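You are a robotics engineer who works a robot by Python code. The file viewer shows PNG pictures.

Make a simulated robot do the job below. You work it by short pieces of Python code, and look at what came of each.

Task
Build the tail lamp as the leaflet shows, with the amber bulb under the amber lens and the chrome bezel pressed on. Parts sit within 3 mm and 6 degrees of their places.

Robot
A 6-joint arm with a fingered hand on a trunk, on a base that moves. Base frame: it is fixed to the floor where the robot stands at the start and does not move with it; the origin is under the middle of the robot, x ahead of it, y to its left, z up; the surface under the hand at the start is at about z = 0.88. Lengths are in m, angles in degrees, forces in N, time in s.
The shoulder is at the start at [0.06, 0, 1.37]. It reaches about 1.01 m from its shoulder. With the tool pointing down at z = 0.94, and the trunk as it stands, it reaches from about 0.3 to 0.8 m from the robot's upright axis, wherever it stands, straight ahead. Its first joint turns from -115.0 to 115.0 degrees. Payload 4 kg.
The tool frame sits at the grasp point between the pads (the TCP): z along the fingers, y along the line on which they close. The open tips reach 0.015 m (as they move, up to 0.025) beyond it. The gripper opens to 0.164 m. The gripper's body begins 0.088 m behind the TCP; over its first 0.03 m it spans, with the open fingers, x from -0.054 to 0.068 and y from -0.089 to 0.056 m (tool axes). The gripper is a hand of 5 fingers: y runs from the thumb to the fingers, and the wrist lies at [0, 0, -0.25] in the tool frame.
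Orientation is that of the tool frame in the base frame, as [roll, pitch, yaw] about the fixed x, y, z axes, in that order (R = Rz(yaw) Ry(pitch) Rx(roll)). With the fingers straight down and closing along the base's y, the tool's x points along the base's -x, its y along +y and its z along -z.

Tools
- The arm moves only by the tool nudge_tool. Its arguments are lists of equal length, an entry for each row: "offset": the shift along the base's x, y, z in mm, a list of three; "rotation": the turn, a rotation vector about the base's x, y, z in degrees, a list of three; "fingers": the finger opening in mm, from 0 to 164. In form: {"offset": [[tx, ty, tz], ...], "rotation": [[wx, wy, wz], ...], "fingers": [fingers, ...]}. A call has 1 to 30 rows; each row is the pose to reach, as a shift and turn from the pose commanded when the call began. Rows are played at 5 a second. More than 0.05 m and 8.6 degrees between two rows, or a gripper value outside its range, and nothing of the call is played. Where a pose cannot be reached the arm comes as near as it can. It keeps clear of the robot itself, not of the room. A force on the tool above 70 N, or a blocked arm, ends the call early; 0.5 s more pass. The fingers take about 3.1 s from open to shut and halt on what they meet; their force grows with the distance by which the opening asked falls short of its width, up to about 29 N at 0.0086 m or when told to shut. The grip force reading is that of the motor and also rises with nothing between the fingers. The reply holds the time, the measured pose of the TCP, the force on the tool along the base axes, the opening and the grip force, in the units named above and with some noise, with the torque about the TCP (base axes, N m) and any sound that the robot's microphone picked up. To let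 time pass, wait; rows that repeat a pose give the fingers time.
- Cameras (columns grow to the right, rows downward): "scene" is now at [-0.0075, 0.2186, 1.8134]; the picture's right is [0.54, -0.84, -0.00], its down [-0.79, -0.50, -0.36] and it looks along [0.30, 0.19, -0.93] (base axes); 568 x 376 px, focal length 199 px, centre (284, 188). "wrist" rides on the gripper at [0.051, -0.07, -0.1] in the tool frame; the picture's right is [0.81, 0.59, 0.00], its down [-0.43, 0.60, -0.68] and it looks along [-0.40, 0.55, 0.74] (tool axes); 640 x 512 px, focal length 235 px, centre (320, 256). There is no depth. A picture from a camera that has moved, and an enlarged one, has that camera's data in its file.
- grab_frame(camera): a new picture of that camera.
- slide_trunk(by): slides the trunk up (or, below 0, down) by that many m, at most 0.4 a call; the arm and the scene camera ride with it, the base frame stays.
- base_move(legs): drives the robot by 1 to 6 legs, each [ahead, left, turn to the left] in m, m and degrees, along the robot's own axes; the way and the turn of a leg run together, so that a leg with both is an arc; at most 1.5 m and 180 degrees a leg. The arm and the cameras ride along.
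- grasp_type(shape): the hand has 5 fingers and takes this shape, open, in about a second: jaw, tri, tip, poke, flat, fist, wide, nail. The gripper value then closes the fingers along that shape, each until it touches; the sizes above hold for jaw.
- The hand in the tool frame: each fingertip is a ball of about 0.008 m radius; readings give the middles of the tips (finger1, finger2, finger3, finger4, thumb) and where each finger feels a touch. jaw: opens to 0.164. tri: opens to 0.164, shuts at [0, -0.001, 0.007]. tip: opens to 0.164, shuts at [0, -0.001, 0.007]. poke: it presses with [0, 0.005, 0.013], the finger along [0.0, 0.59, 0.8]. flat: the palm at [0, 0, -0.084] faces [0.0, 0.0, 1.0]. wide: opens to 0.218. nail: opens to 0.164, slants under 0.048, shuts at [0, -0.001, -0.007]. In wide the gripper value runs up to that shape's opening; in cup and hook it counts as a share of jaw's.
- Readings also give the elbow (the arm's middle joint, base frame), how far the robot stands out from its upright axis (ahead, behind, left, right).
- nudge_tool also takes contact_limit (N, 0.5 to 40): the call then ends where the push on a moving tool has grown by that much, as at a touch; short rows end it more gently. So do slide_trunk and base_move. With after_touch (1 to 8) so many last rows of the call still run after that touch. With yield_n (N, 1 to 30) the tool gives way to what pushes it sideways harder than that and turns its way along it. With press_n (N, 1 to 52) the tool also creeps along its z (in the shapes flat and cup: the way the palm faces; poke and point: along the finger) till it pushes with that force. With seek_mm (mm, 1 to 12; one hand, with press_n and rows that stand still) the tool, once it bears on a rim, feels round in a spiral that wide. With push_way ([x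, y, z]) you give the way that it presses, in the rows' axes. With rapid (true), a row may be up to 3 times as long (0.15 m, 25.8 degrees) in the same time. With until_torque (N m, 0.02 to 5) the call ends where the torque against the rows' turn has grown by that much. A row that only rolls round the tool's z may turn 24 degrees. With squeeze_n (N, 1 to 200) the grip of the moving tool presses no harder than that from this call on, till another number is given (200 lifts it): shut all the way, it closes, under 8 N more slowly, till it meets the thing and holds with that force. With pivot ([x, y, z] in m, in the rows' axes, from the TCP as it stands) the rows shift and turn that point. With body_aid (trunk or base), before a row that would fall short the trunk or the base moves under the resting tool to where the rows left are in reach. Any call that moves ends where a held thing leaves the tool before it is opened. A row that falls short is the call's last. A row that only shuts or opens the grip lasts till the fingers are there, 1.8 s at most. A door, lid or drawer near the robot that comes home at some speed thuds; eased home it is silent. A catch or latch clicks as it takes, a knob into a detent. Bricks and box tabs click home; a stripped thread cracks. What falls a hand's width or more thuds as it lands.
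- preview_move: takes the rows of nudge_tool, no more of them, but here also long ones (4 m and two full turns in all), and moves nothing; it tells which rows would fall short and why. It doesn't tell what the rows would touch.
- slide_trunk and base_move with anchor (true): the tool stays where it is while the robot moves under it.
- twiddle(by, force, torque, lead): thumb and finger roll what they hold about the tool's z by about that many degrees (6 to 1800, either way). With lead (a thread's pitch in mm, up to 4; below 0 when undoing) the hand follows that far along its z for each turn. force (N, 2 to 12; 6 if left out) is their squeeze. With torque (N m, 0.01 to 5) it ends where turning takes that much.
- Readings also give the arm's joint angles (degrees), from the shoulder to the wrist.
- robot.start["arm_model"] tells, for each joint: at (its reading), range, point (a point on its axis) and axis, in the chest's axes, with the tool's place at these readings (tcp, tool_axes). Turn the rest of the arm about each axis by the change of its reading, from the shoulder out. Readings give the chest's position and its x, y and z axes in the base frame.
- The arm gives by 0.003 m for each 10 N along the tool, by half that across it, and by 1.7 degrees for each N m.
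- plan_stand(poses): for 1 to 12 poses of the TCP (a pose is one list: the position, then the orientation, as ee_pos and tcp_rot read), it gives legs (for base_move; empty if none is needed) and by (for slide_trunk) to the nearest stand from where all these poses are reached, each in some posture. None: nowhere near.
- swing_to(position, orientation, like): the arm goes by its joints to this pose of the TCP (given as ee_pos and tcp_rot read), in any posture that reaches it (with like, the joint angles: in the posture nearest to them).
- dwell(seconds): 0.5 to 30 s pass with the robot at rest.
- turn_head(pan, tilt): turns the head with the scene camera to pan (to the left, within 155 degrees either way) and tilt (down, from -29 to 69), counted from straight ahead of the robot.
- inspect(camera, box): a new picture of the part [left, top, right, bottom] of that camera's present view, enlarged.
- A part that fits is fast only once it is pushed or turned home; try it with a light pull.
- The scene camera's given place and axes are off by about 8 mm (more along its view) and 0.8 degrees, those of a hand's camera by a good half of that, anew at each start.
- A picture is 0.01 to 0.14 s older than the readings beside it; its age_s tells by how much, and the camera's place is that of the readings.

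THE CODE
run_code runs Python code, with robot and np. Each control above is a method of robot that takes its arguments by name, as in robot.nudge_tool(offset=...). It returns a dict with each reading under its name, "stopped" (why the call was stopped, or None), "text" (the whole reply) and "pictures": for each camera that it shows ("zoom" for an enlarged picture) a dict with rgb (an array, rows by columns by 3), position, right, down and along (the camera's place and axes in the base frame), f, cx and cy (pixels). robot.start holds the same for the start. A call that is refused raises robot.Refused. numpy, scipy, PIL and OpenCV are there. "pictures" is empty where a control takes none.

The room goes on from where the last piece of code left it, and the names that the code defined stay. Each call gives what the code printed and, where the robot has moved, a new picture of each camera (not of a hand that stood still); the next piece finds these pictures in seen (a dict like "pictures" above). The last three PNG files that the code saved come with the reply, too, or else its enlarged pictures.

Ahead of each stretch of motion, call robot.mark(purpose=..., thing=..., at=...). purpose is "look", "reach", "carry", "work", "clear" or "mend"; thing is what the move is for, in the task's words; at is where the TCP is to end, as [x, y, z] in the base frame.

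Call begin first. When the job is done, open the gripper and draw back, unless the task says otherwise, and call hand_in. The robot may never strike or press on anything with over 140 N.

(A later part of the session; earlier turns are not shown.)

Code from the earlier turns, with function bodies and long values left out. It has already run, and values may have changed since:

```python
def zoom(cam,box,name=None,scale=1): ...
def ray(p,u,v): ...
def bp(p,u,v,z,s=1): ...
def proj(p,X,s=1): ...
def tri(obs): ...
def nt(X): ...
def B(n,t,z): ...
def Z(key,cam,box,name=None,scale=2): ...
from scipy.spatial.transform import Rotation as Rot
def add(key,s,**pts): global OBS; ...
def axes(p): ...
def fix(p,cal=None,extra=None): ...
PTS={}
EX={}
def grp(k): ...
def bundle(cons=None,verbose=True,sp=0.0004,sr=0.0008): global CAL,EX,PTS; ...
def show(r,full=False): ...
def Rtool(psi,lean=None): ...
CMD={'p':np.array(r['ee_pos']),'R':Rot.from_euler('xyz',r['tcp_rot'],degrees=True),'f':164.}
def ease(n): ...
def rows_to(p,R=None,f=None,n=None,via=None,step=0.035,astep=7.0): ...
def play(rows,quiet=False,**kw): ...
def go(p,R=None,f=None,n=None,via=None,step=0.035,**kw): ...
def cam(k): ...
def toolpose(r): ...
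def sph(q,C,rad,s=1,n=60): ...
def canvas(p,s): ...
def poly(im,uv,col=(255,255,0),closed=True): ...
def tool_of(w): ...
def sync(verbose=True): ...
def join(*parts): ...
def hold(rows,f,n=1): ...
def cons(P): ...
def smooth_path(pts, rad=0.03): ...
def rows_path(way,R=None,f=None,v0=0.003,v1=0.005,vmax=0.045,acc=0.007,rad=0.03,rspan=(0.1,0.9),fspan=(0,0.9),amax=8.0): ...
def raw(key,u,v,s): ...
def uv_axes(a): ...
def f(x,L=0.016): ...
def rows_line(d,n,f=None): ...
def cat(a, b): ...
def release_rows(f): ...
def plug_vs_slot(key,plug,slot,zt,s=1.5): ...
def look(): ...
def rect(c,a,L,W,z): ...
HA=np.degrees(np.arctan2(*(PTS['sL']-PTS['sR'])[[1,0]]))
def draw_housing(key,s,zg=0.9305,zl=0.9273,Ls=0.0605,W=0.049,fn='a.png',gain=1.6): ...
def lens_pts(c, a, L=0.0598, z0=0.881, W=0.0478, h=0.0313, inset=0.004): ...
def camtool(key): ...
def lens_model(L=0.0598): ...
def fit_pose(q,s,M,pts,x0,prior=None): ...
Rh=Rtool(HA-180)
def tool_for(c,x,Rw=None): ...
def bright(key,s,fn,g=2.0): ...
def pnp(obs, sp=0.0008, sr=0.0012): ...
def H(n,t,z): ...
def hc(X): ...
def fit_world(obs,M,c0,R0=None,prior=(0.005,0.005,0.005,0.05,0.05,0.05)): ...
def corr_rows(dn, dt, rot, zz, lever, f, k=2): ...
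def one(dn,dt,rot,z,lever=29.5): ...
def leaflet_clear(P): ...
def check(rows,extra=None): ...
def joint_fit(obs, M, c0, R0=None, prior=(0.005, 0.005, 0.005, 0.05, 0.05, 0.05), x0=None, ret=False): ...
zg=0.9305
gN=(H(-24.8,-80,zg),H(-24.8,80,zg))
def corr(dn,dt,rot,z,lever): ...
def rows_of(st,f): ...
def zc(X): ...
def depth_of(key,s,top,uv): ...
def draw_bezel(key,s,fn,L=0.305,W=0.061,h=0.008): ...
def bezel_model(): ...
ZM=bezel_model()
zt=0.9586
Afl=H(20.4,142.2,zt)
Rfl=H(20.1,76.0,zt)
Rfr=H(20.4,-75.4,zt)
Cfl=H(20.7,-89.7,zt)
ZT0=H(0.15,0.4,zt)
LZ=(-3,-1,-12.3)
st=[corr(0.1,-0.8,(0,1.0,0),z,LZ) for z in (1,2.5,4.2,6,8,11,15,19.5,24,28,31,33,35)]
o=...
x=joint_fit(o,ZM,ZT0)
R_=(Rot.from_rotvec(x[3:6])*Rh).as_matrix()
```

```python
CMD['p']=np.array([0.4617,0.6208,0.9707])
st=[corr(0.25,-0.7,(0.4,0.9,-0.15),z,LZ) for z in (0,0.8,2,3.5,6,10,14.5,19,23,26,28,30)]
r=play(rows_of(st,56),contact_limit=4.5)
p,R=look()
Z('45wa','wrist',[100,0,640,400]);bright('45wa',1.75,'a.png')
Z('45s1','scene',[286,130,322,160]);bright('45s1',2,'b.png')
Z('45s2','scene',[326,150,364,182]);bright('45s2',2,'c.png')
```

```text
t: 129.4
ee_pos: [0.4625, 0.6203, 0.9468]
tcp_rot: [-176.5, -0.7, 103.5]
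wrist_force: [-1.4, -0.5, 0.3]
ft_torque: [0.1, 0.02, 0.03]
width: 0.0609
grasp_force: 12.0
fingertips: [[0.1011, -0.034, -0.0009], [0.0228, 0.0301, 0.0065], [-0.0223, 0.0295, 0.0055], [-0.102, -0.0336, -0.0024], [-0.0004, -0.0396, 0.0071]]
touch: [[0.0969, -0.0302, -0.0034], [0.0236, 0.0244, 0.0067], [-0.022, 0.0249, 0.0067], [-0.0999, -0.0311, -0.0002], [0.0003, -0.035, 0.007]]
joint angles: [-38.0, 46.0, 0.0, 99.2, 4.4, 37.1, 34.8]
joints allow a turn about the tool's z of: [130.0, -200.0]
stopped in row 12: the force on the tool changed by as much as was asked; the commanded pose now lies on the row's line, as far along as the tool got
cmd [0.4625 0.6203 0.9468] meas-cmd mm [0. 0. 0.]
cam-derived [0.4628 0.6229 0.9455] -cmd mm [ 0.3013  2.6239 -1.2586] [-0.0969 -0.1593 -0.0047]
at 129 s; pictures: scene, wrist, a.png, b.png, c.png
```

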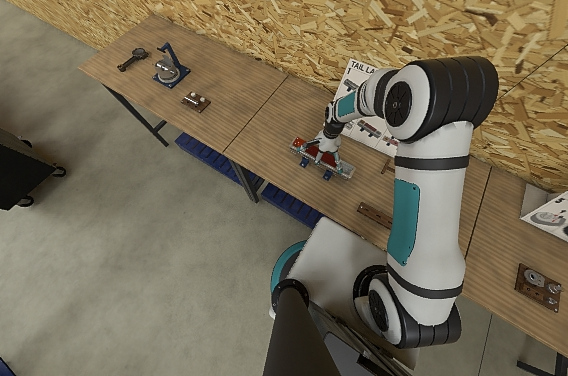

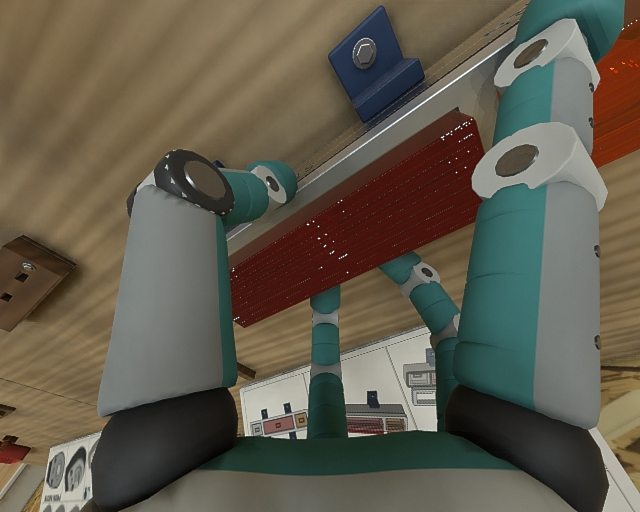

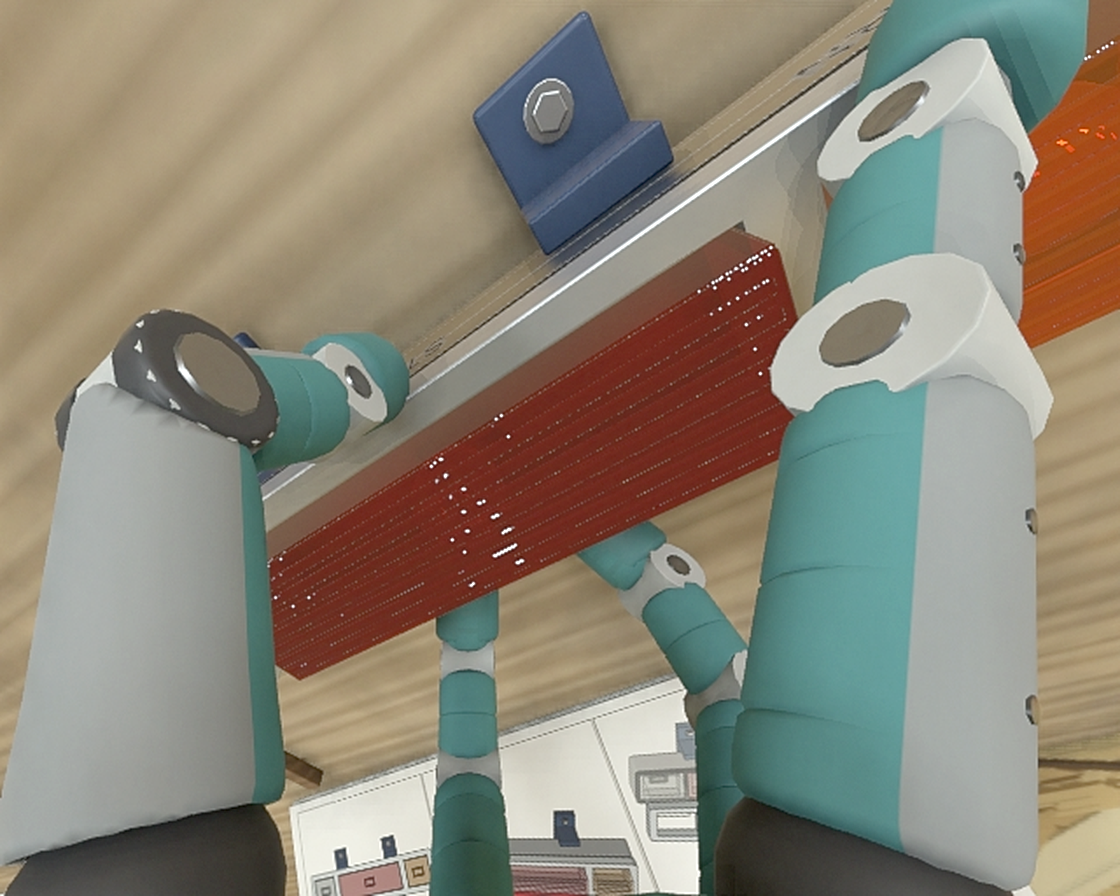

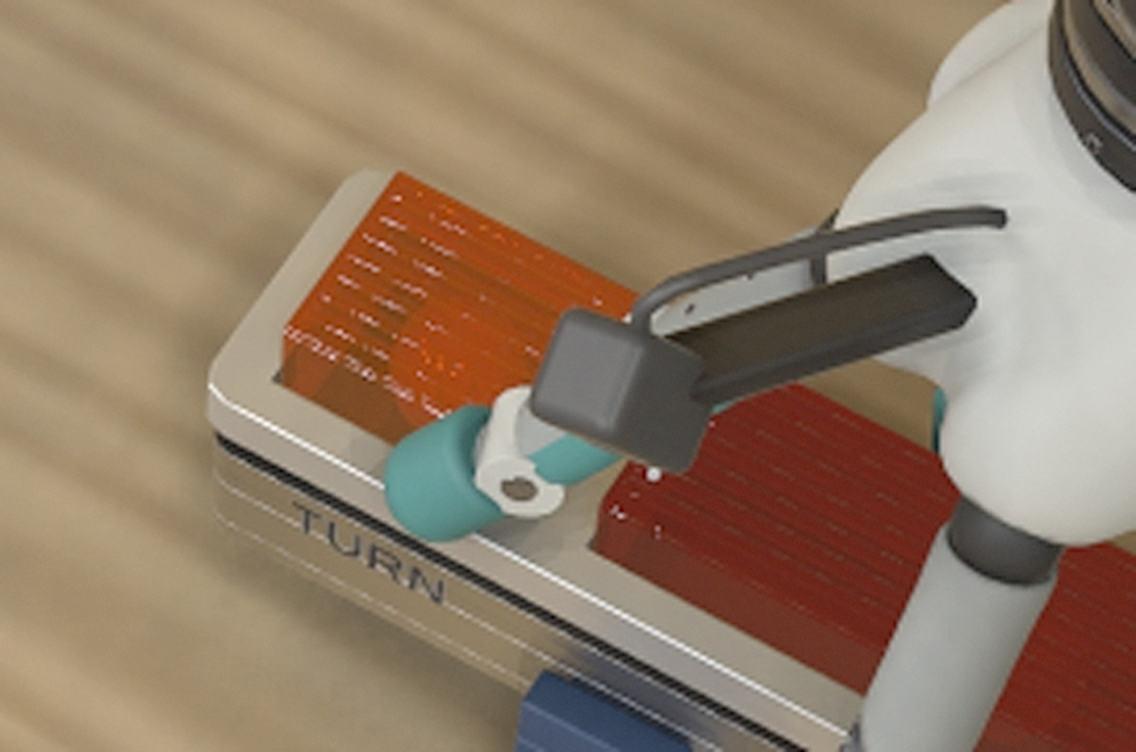

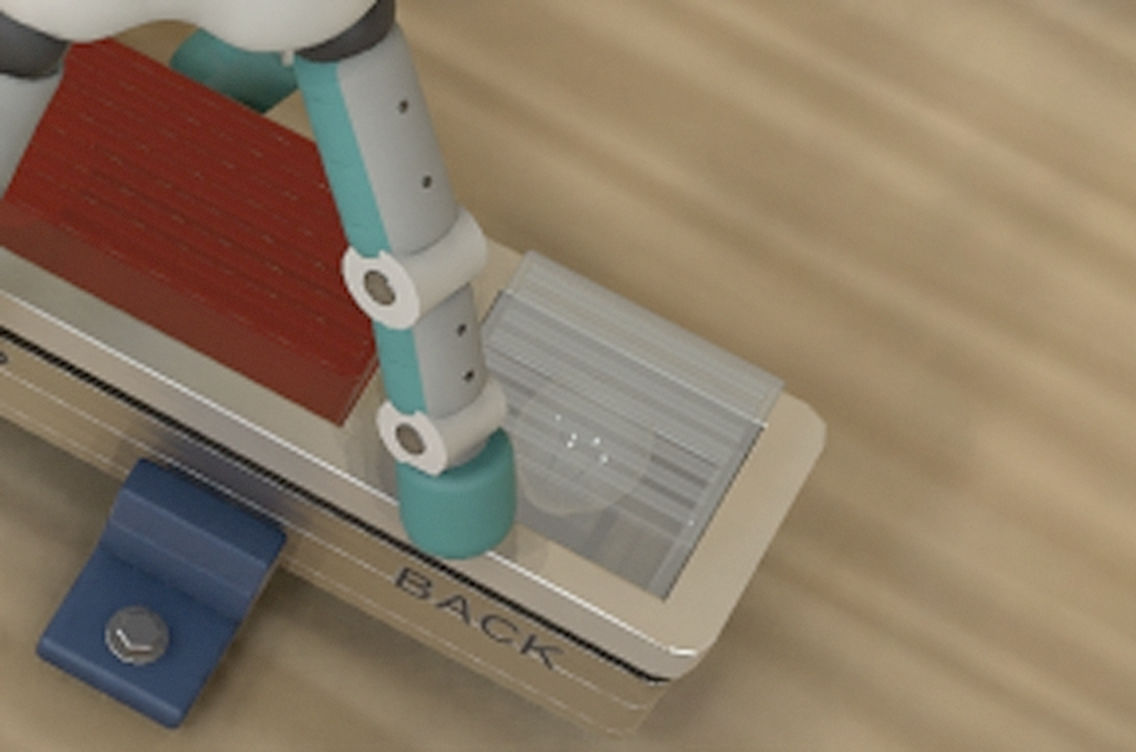

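```python
o=[('45wa',1.75,0.8,Rfr,(300,680)),('45wa',1.75,1,PTS['boltNL'],(548,111)),('45wa',1.75,2,H(-20.2,76.1,zt),(776,246)),
('45wa',1.75,0.8,'Mnl',(742,221)),('45wa',1.75,1.5,('Onl','Onr'),(860,84)),('45wa',1.75,1.5,('Onl','Onr'),(265,501)),
('45s1',2,1,'Lnl',(272,379)),('45s1',2,1,'Mnl',(587,547)),('45s1',2,2,Afl,(398,171)),('45s1',2,1.5,('Onlb','Onrb'),(216,433)),
('45s2',2,1,'Rnr',(666,602)),('45s2',2,1,'Mnr',(343,427)),('45s2',2,1,'Rfr',(767,427)),('45s2',2,1,Cfl,(528,251)),('45s2',2,1,PTS['boltNR'],(137,636)),('45s2',2,1.5,('Onlb','Onrb'),(640,668))]
EX['45s']=EX['44s']
ZS=H(0,0,zg)
x=joint_fit(o,ZM,ZS)
```

```text
offset n,t,z mm [0.0358 0.1828 3.2582] rot about n,t,z [ 0.4147 -0.4176  0.0289] 
sd [0.7223 0.478  1.2799] [0.7971 1.1389 0.3991] 
res [ 1.   0.6 -1.5 -0.2  0.6 -0.5  0.1  1.4  3.4  2.   0.  -0.   0.   0.1
 -0.4  0.4 -0.2  0.7 -0.6 -0.6  0.  -0.6 -0.1  0.2 -0.   0.5  0.2  0.4] 
extra {'45s': array([0.2, 0.1, 0. ]), '45w': array([-0.6, -1. ,  0.4])}
at 129 s; pictures: none, as the robot has not moved
```

```python
CMD['p']=np.array([0.4626,0.6212,0.9460])
robot.mark(purpose="work",thing="chrome bezel",at=[0.4626,0.6212,0.9425])
st=[corr(0,0,(-0.3*min(1,z/3),-0.5*min(1,z/3),0),z,LZ) for z in (1.2,2.4,3.6,4.8,6,7.2,8.4,9.6)]
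r=play(rows_of(st,56),contact_limit=20)
p,R=look()
Z('46wa','wrist',[100,0,640,400]);bright('46wa',1.75,'a.png')
Z('46s1','scene',[286,130,322,160]);bright('46s1',2,'b.png')
Z('46s2','scene',[326,150,364,182]);bright('46s2',2,'c.png')
```

```text
t: 131.2
ee_pos: [0.4631, 0.621, 0.9438]
tcp_rot: [-176.7, -0.4, 103.7]
wrist_force: [-1.2, -0.6, 14.2]
ft_torque: [0.01, 0.19, 0.02]
width: 0.0608
grasp_force: 11.9
fingertips: [[0.102, -0.0358, -0.0019], [0.0228, 0.0301, 0.0065], [-0.0223, 0.0295, 0.0055], [-0.1025, -0.0337, -0.0024], [-0.0004, -0.0396, 0.0071]]
touch: [[0.0974, -0.0301, -0.0055], [0.0228, 0.0242, 0.0076], [-0.0218, 0.0247, 0.0065], [-0.1, -0.031, -0.0021], [0.0006, -0.0339, 0.0077]]
joint angles: [-38.1, 46.6, 0.0, 98.7, 4.0, 37.1, 35.2]
joints allow a turn about the tool's z of: [130.0, -200.0]
heard: snap
cmd [0.4625 0.6212 0.9364] meas-cmd mm [ 0.619 -0.237  7.379]
cam-derived [0.4622 0.6223 0.9427] -cmd mm [-0.3296  1.0136  6.2896] [-0.0871  0.3414  0.2449]
at 131 s; pictures: scene, wrist, a.png, b.png, c.png
```

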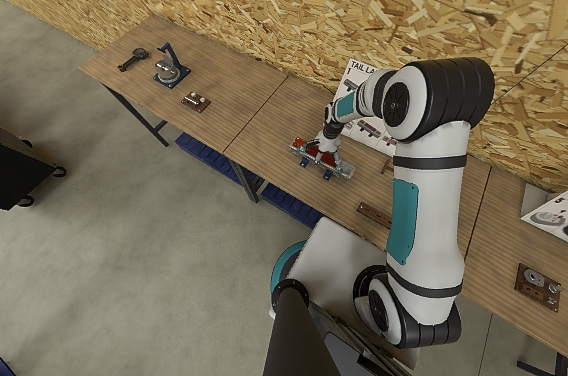

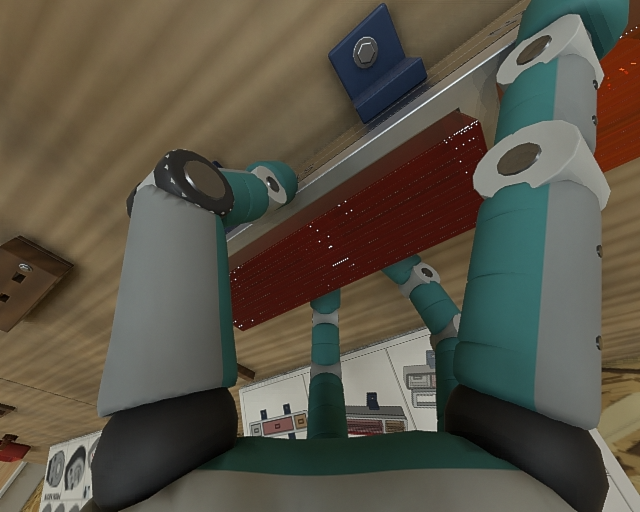

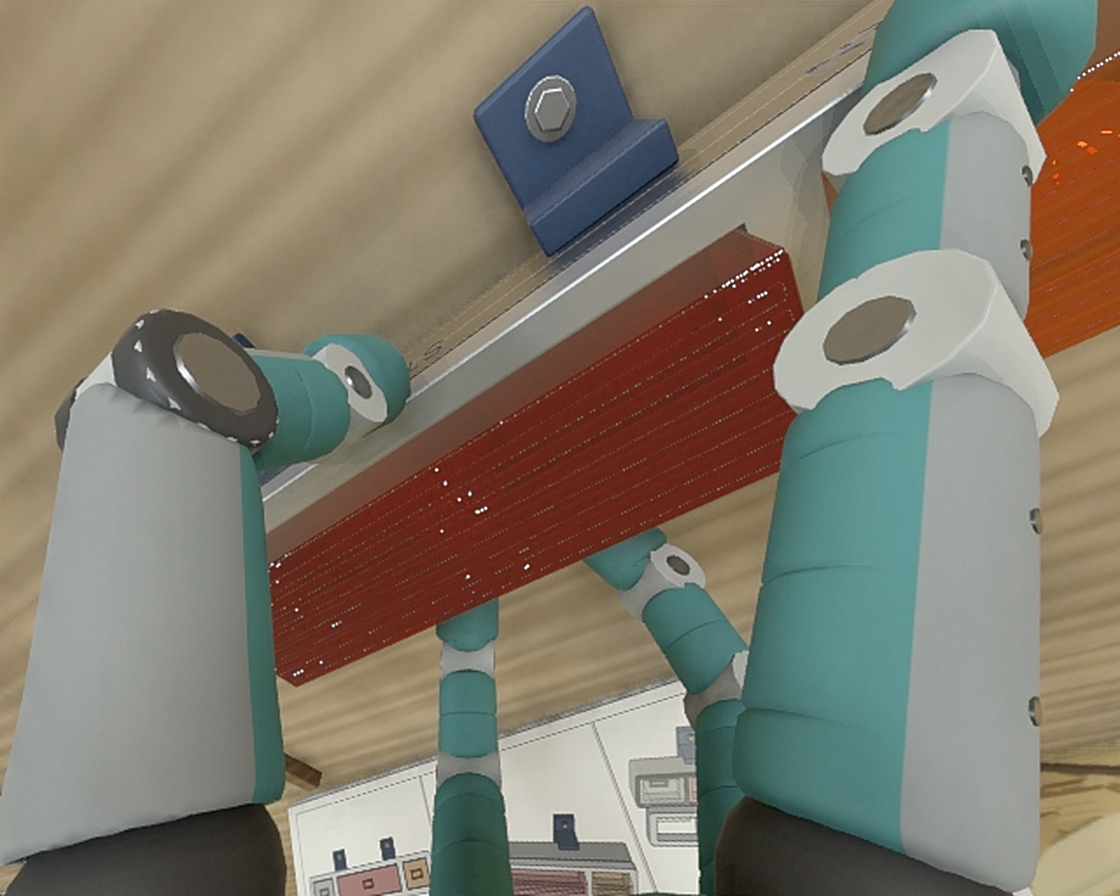

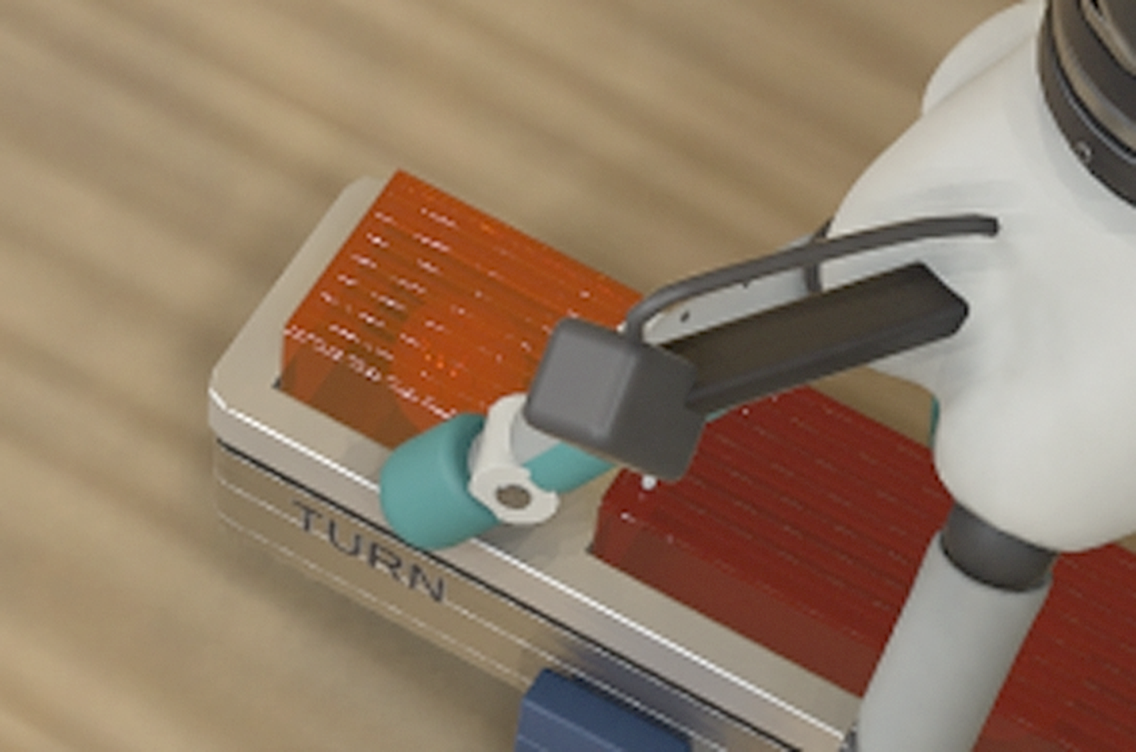

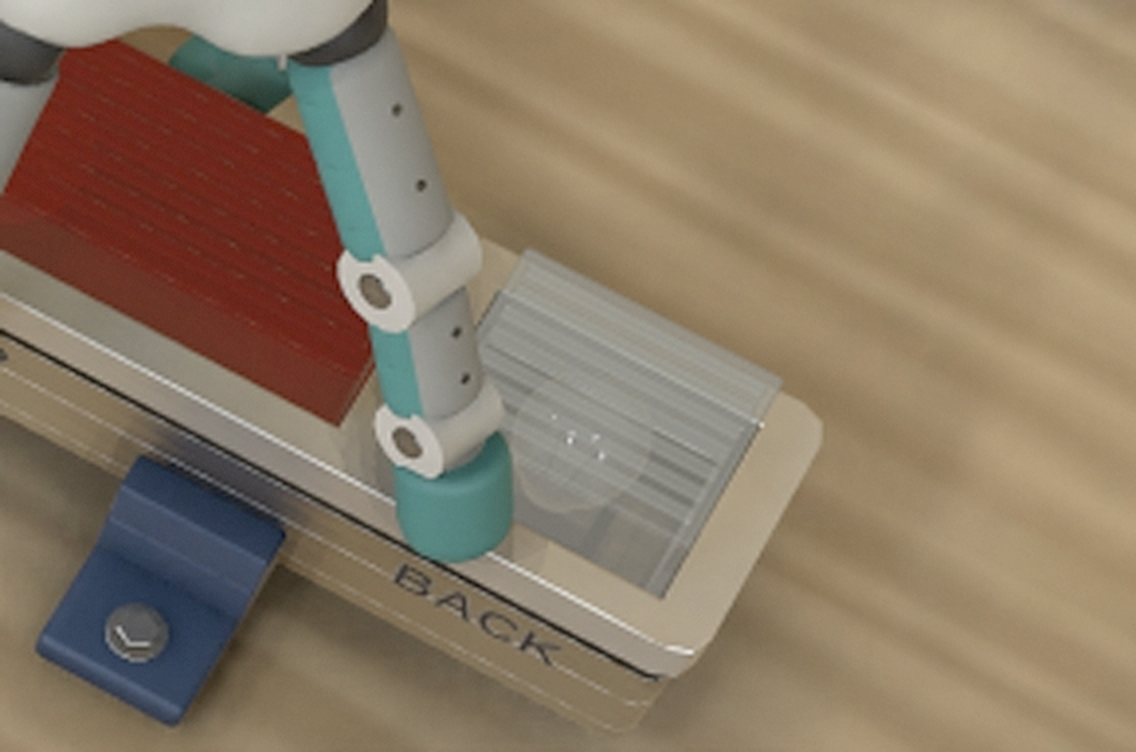

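```python
r=play(dict(offset=[[0,0,z] for z in (3.5,7.0,9.3)],rotation=[[0,0,0]]*3,fingers=[56]*3))
p,R=look()
Z('47s1','scene',[286,130,322,160]);bright('47s1',2,'b.png')
Z('47s2','scene',[326,150,364,182]);bright('47s2',2,'c.png')
```

```text
t: 132.1
ee_pos: [0.4623, 0.6213, 0.9437]
tcp_rot: [-176.9, -0.3, 103.6]
wrist_force: [-0.2, 1.5, -4.7]
ft_torque: [0.06, -0.08, 0.04]
width: 0.0609
grasp_force: 11.4
fingertips: [[0.102, -0.0358, -0.0019], [0.0225, 0.0297, 0.0066], [-0.0223, 0.0309, 0.0053], [-0.1014, -0.0328, -0.0015], [-0.0003, -0.0389, 0.0067]]
touch: [[0.0952, -0.0288, -0.0067], [0.0233, 0.0243, 0.0069], [-0.0225, 0.025, 0.007], [-0.0989, -0.0291, -0.0028], [-0.0003, -0.0345, 0.0055]]
joint angles: [-38.2, 46.0, 0.0, 99.4, 3.7, 36.9, 35.5]
joints allow a turn about the tool's z of: [130.0, -200.0]
cmd [0.4625 0.6212 0.9457] meas-cmd mm [-0.181  0.063 -2.021]
cam-derived [0.4621 0.6223 0.9449] -cmd mm [-0.3822  1.0155 -0.828 ] [-0.2907  0.0641  0.1457]
at 132 s; pictures: scene, wrist, b.png, c.png
```

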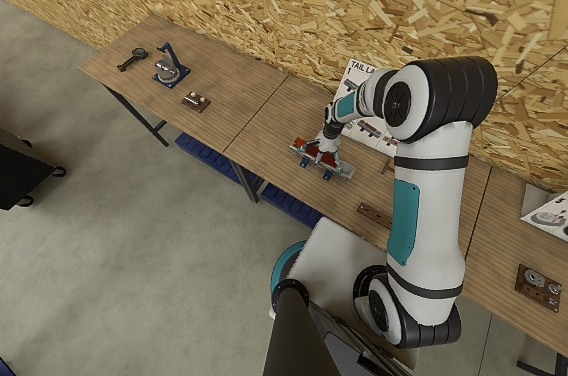

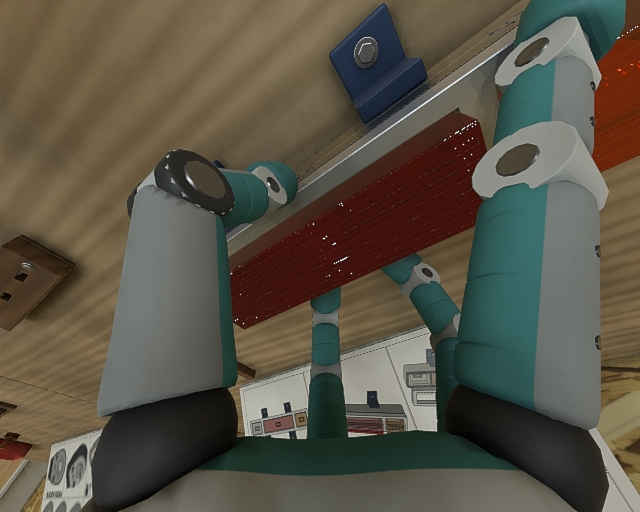

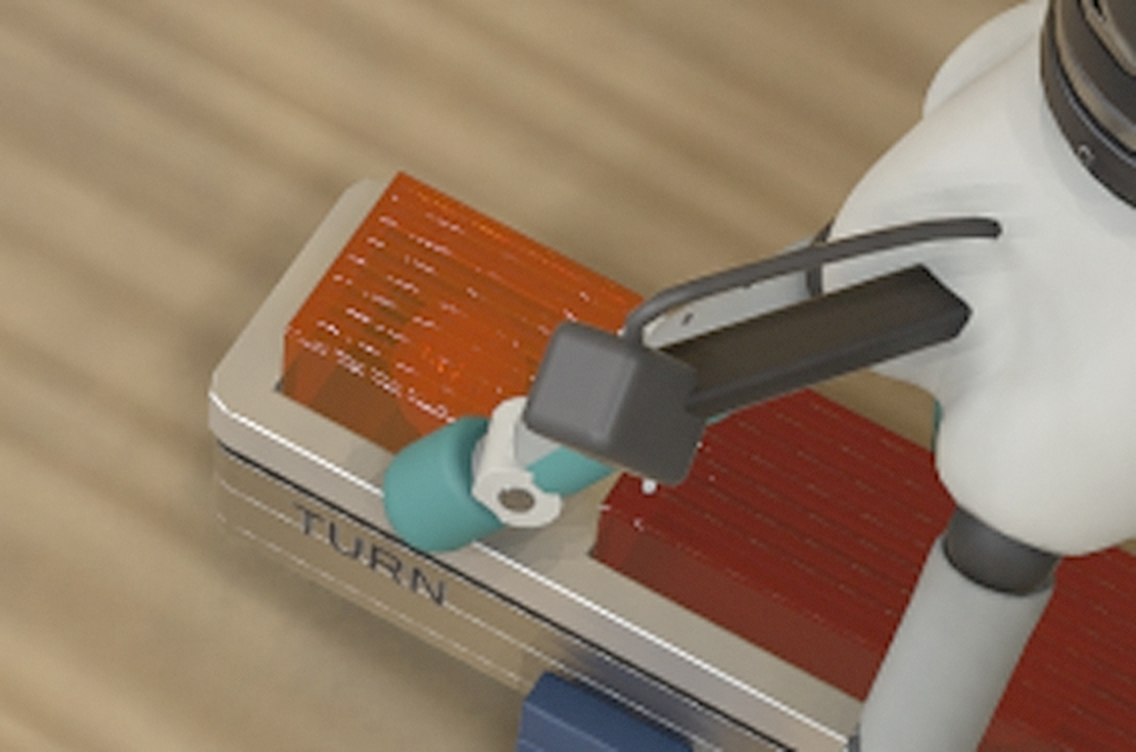

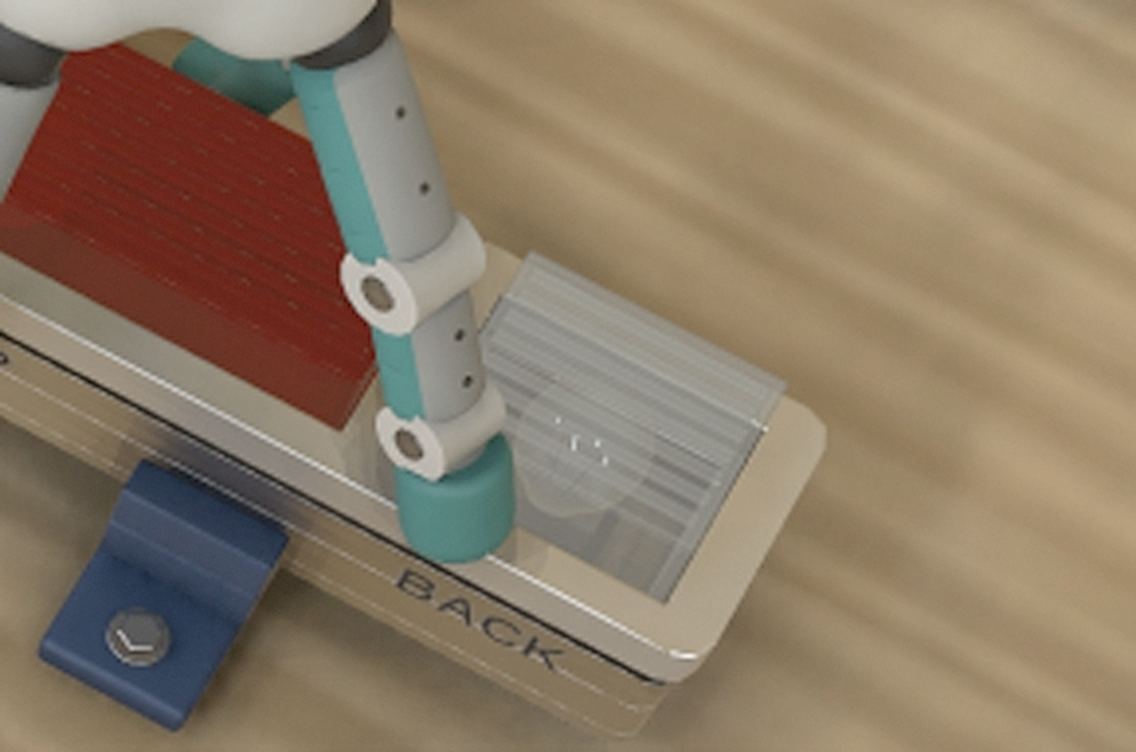

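```python
end=B(0.56,0.27,1.09)
robot.mark(purpose="clear",thing="chrome bezel",at=list(end))
r=play(release_rows(84),quiet=True);print(r['width'],r['wrist_force'],r['stopped'],r['fingertips'])
rows=rows_path([np.r_[CMD['p'][:2],1.02],end],Rtool(HA-180),130,v0=0.005,v1=0.008,acc=0.008,rad=0.03,rspan=(0.2,1),fspan=(0.2,1))
pv=robot.preview_move(**rows)['text'];print(pv,check(rows))
r=play(rows)
Z('48s','scene',[286,130,360,186],'a.png',2)
Z('48s1','scene',[286,130,322,160]);bright('48s1',2,'b.png')
Z('48s2','scene',[326,150,364,182]);bright('48s2',2,'c.png')
```

```text
0.0845 [0.2, -0.6, -0.3] None [[0.1096, -0.0364, -0.0078], [0.0286, 0.0401, 0.0071], [-0.0286, 0.04, 0.0067], [-0.1129, -0.0365, -0.0106], [0.0008, -0.0498, 0.0061]]
every row is in reach
fingertips at the last pose, as now bent (base frame): [[0.415, 0.498, 1.097], [0.508, 0.437, 1.083], [0.521, 0.381, 1.084], [0.467, 0.281, 1.101], [0.427, 0.388, 1.084]] [174, 180, 192, 209, 226, 241, 255, 267, 277, 284, 289, 291]
t: 136.7
ee_pos: [0.4761, 0.3984, 1.09]
tcp_rot: [-179.7, 0.3, 103.6]
wrist_force: [0.3, 0.9, -0.1]
ft_torque: [-0.03, 0.01, -0.01]
width: 0.1251
grasp_force: 0.0
fingertips: [[0.1115, -0.0351, -0.009], [0.0421, 0.0585, 0.0068], [-0.0429, 0.0577, 0.0065], [-0.1122, -0.0354, -0.0101], [0.0, -0.0724, 0.006]]
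joint angles: [-17.9, 11.2, 0.0, 129.4, -0.2, 39.8, 18.4]
joints allow a turn about the tool's z of: [150.0, -190.0]
cmd [0.476 0.4   1.09 ] meas-cmd mm [ 0.141 -1.554  0.   ]
at 137 s; pictures: scene, wrist, a.png, b.png, c.png
```

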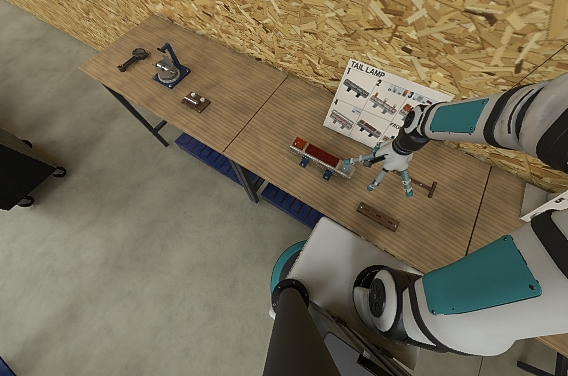

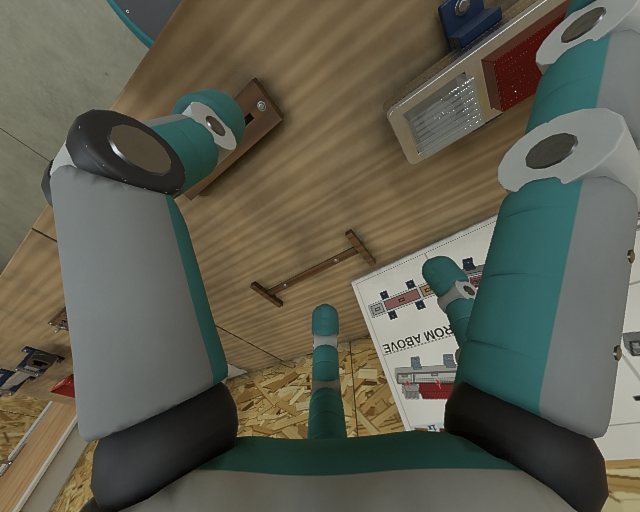

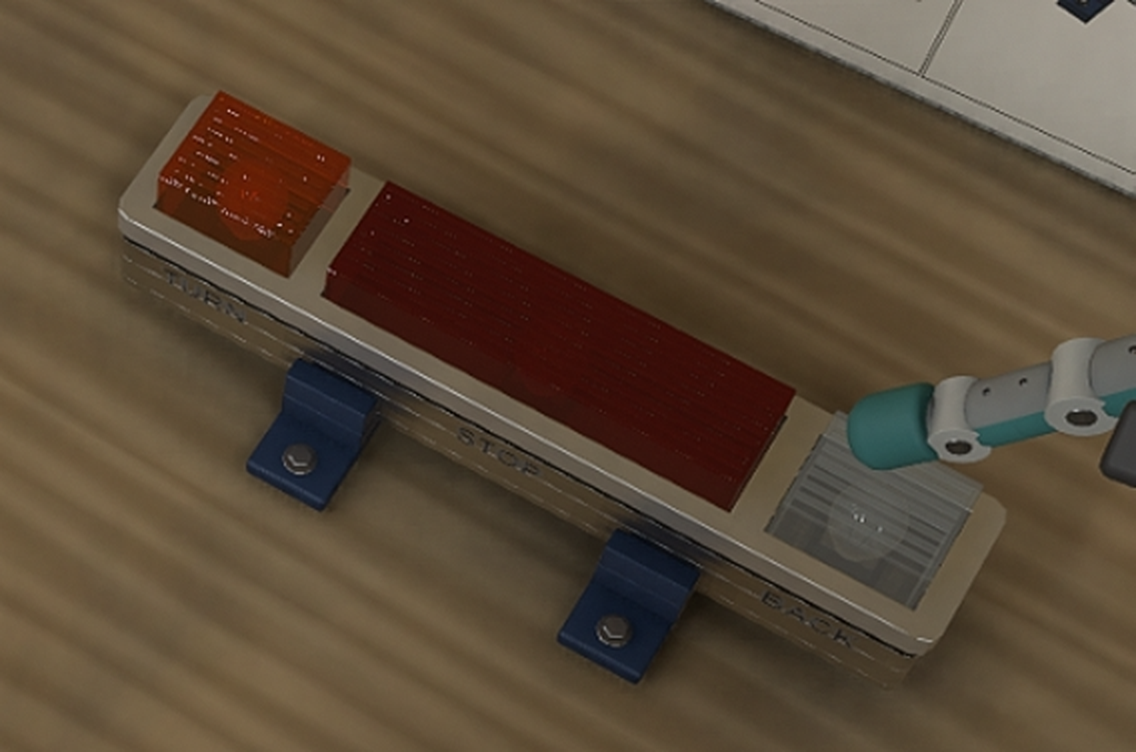

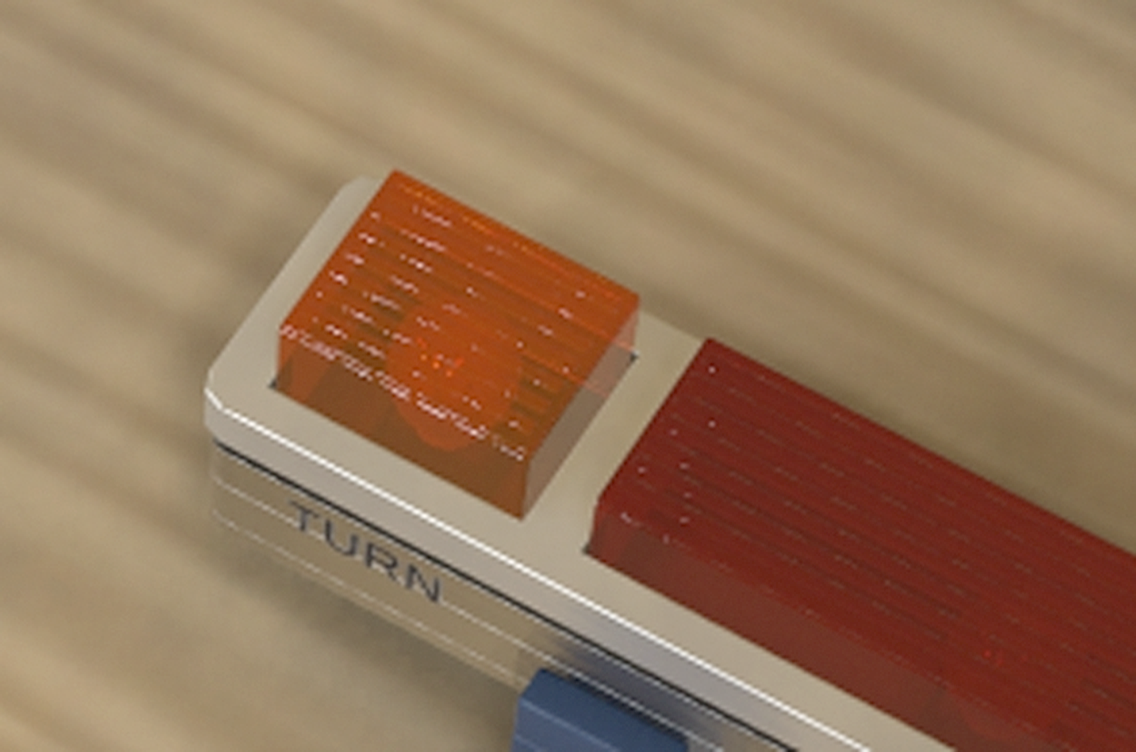

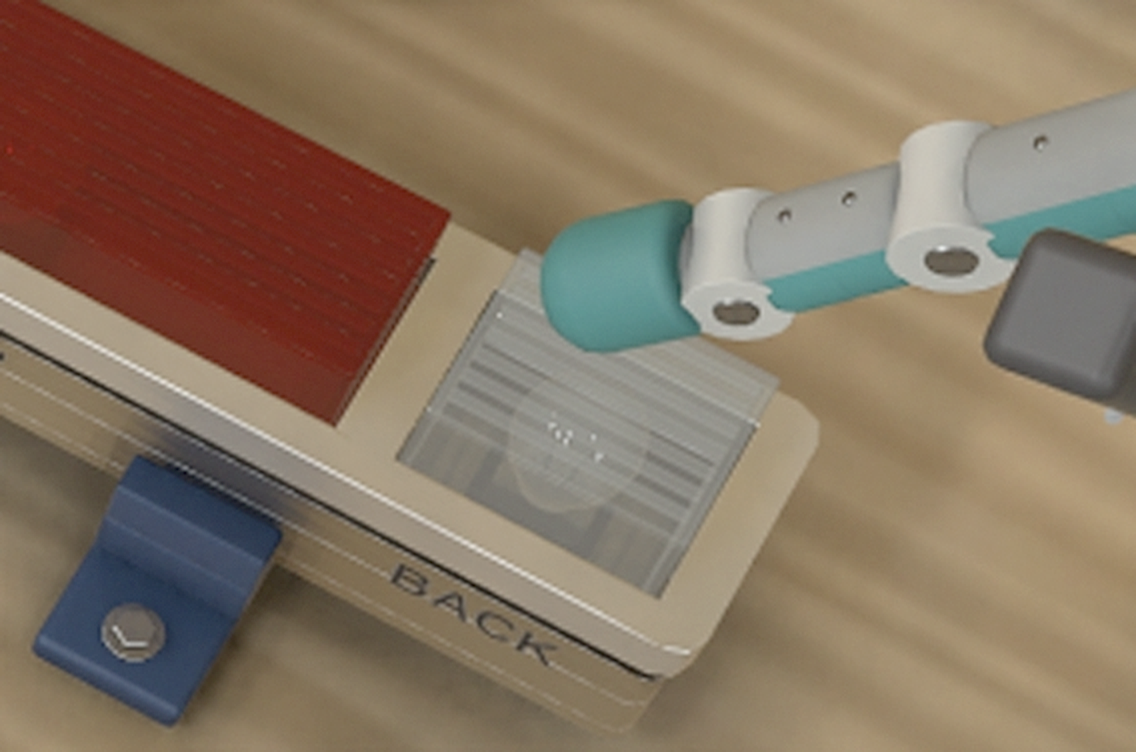

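```python
Z('48w','wrist',[375,0,565,175]);bright('48w',1.75,'a.png')
o=[('48s',2,1,PTS['boltNL'],(298,459)),('48s',2,1,PTS['boltNR'],(613,630)),('48s2',2,1,PTS['boltNR'],(132,633)),
('48s1',2,1,'Lnl',(269,385)),('48s1',2,1,'Lnr',(522,521)),('48s1',2,1,'Lfr',(639,356)),('48s1',2,1,'Mnl',(583,551)),
('48s2',2,1,'Rnr',(660,599)),('48s2',2,1,'Rnl',(396,461)),('48s2',2,1,'Rfr',(761,425)),('48s2',2,1,'Mnr',(336,428)),('48s2',2,1,'Mfr',(437,260)),('48s2',2,1,'Rfl',(496,290))]
x=joint_fit(o,ZM,ZS)
for k,pts in (('48s1',dict(Afl=(395,169),Afr=(639,296),Anl=(279,329),Rfl=(708,338))),('48s2',dict(Rfr=(452,213),Cfl=(523,249),Cfr=(780,381)))):
    for n,uv in pts.items(): print(n,hc(bp(cam(k),*uv,zt,2)).round(1))
```

```text
offset n,t,z mm [ 0.3055 -0.4973  0.9774] rot about n,t,z [-0.2621 -0.1004 -0.173 ] 
sd [0.8362 0.4869 1.4004] [0.6117 0.7067 0.3222] 
res [ 0.5  0.2  0.4  0.  -0.3 -0.1  0.1  0.6  0.5 -0.2 -0.2 -0.8 -0.3  0.5
  0.6  0.3 -0.1 -0.9 -0.7  0.8 -0.3 -0.4  0.  -0.2  0.4  0.2] 
extra {'48s': array([ 0.2, -0.1, -0. ])}
Afl [ 21.2 141.4 958.6]
Afr [ 21.   90.3 958.6]
Anl [-19.1 141.5 958.6]
Rfl [ 19.8  75.4 958.6]
Rfr [ 20.4 -75.8 958.6]
Cfl [ 20.5 -90.2 958.6]
Cfr [  20.6 -141.7  958.6]
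at 137 s; pictures: a.png
```

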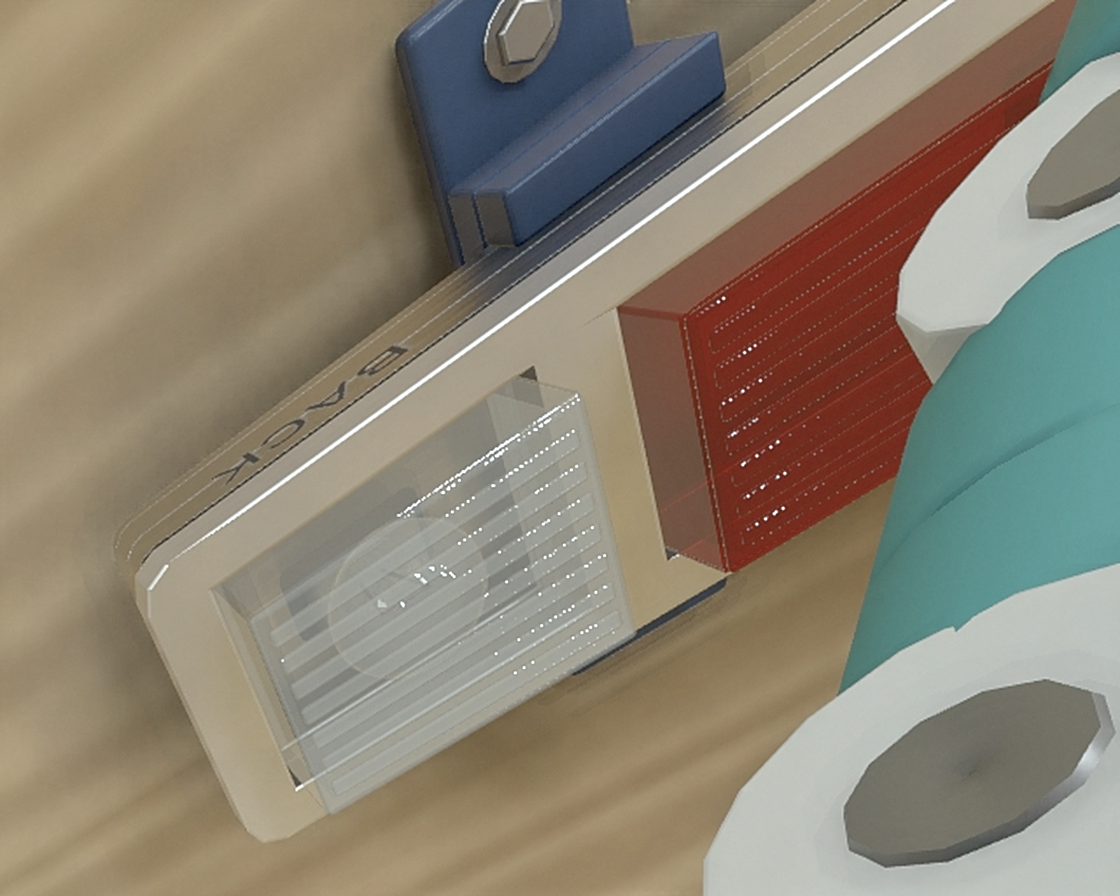

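Request:
hand_in()

```text
Handed in.
```

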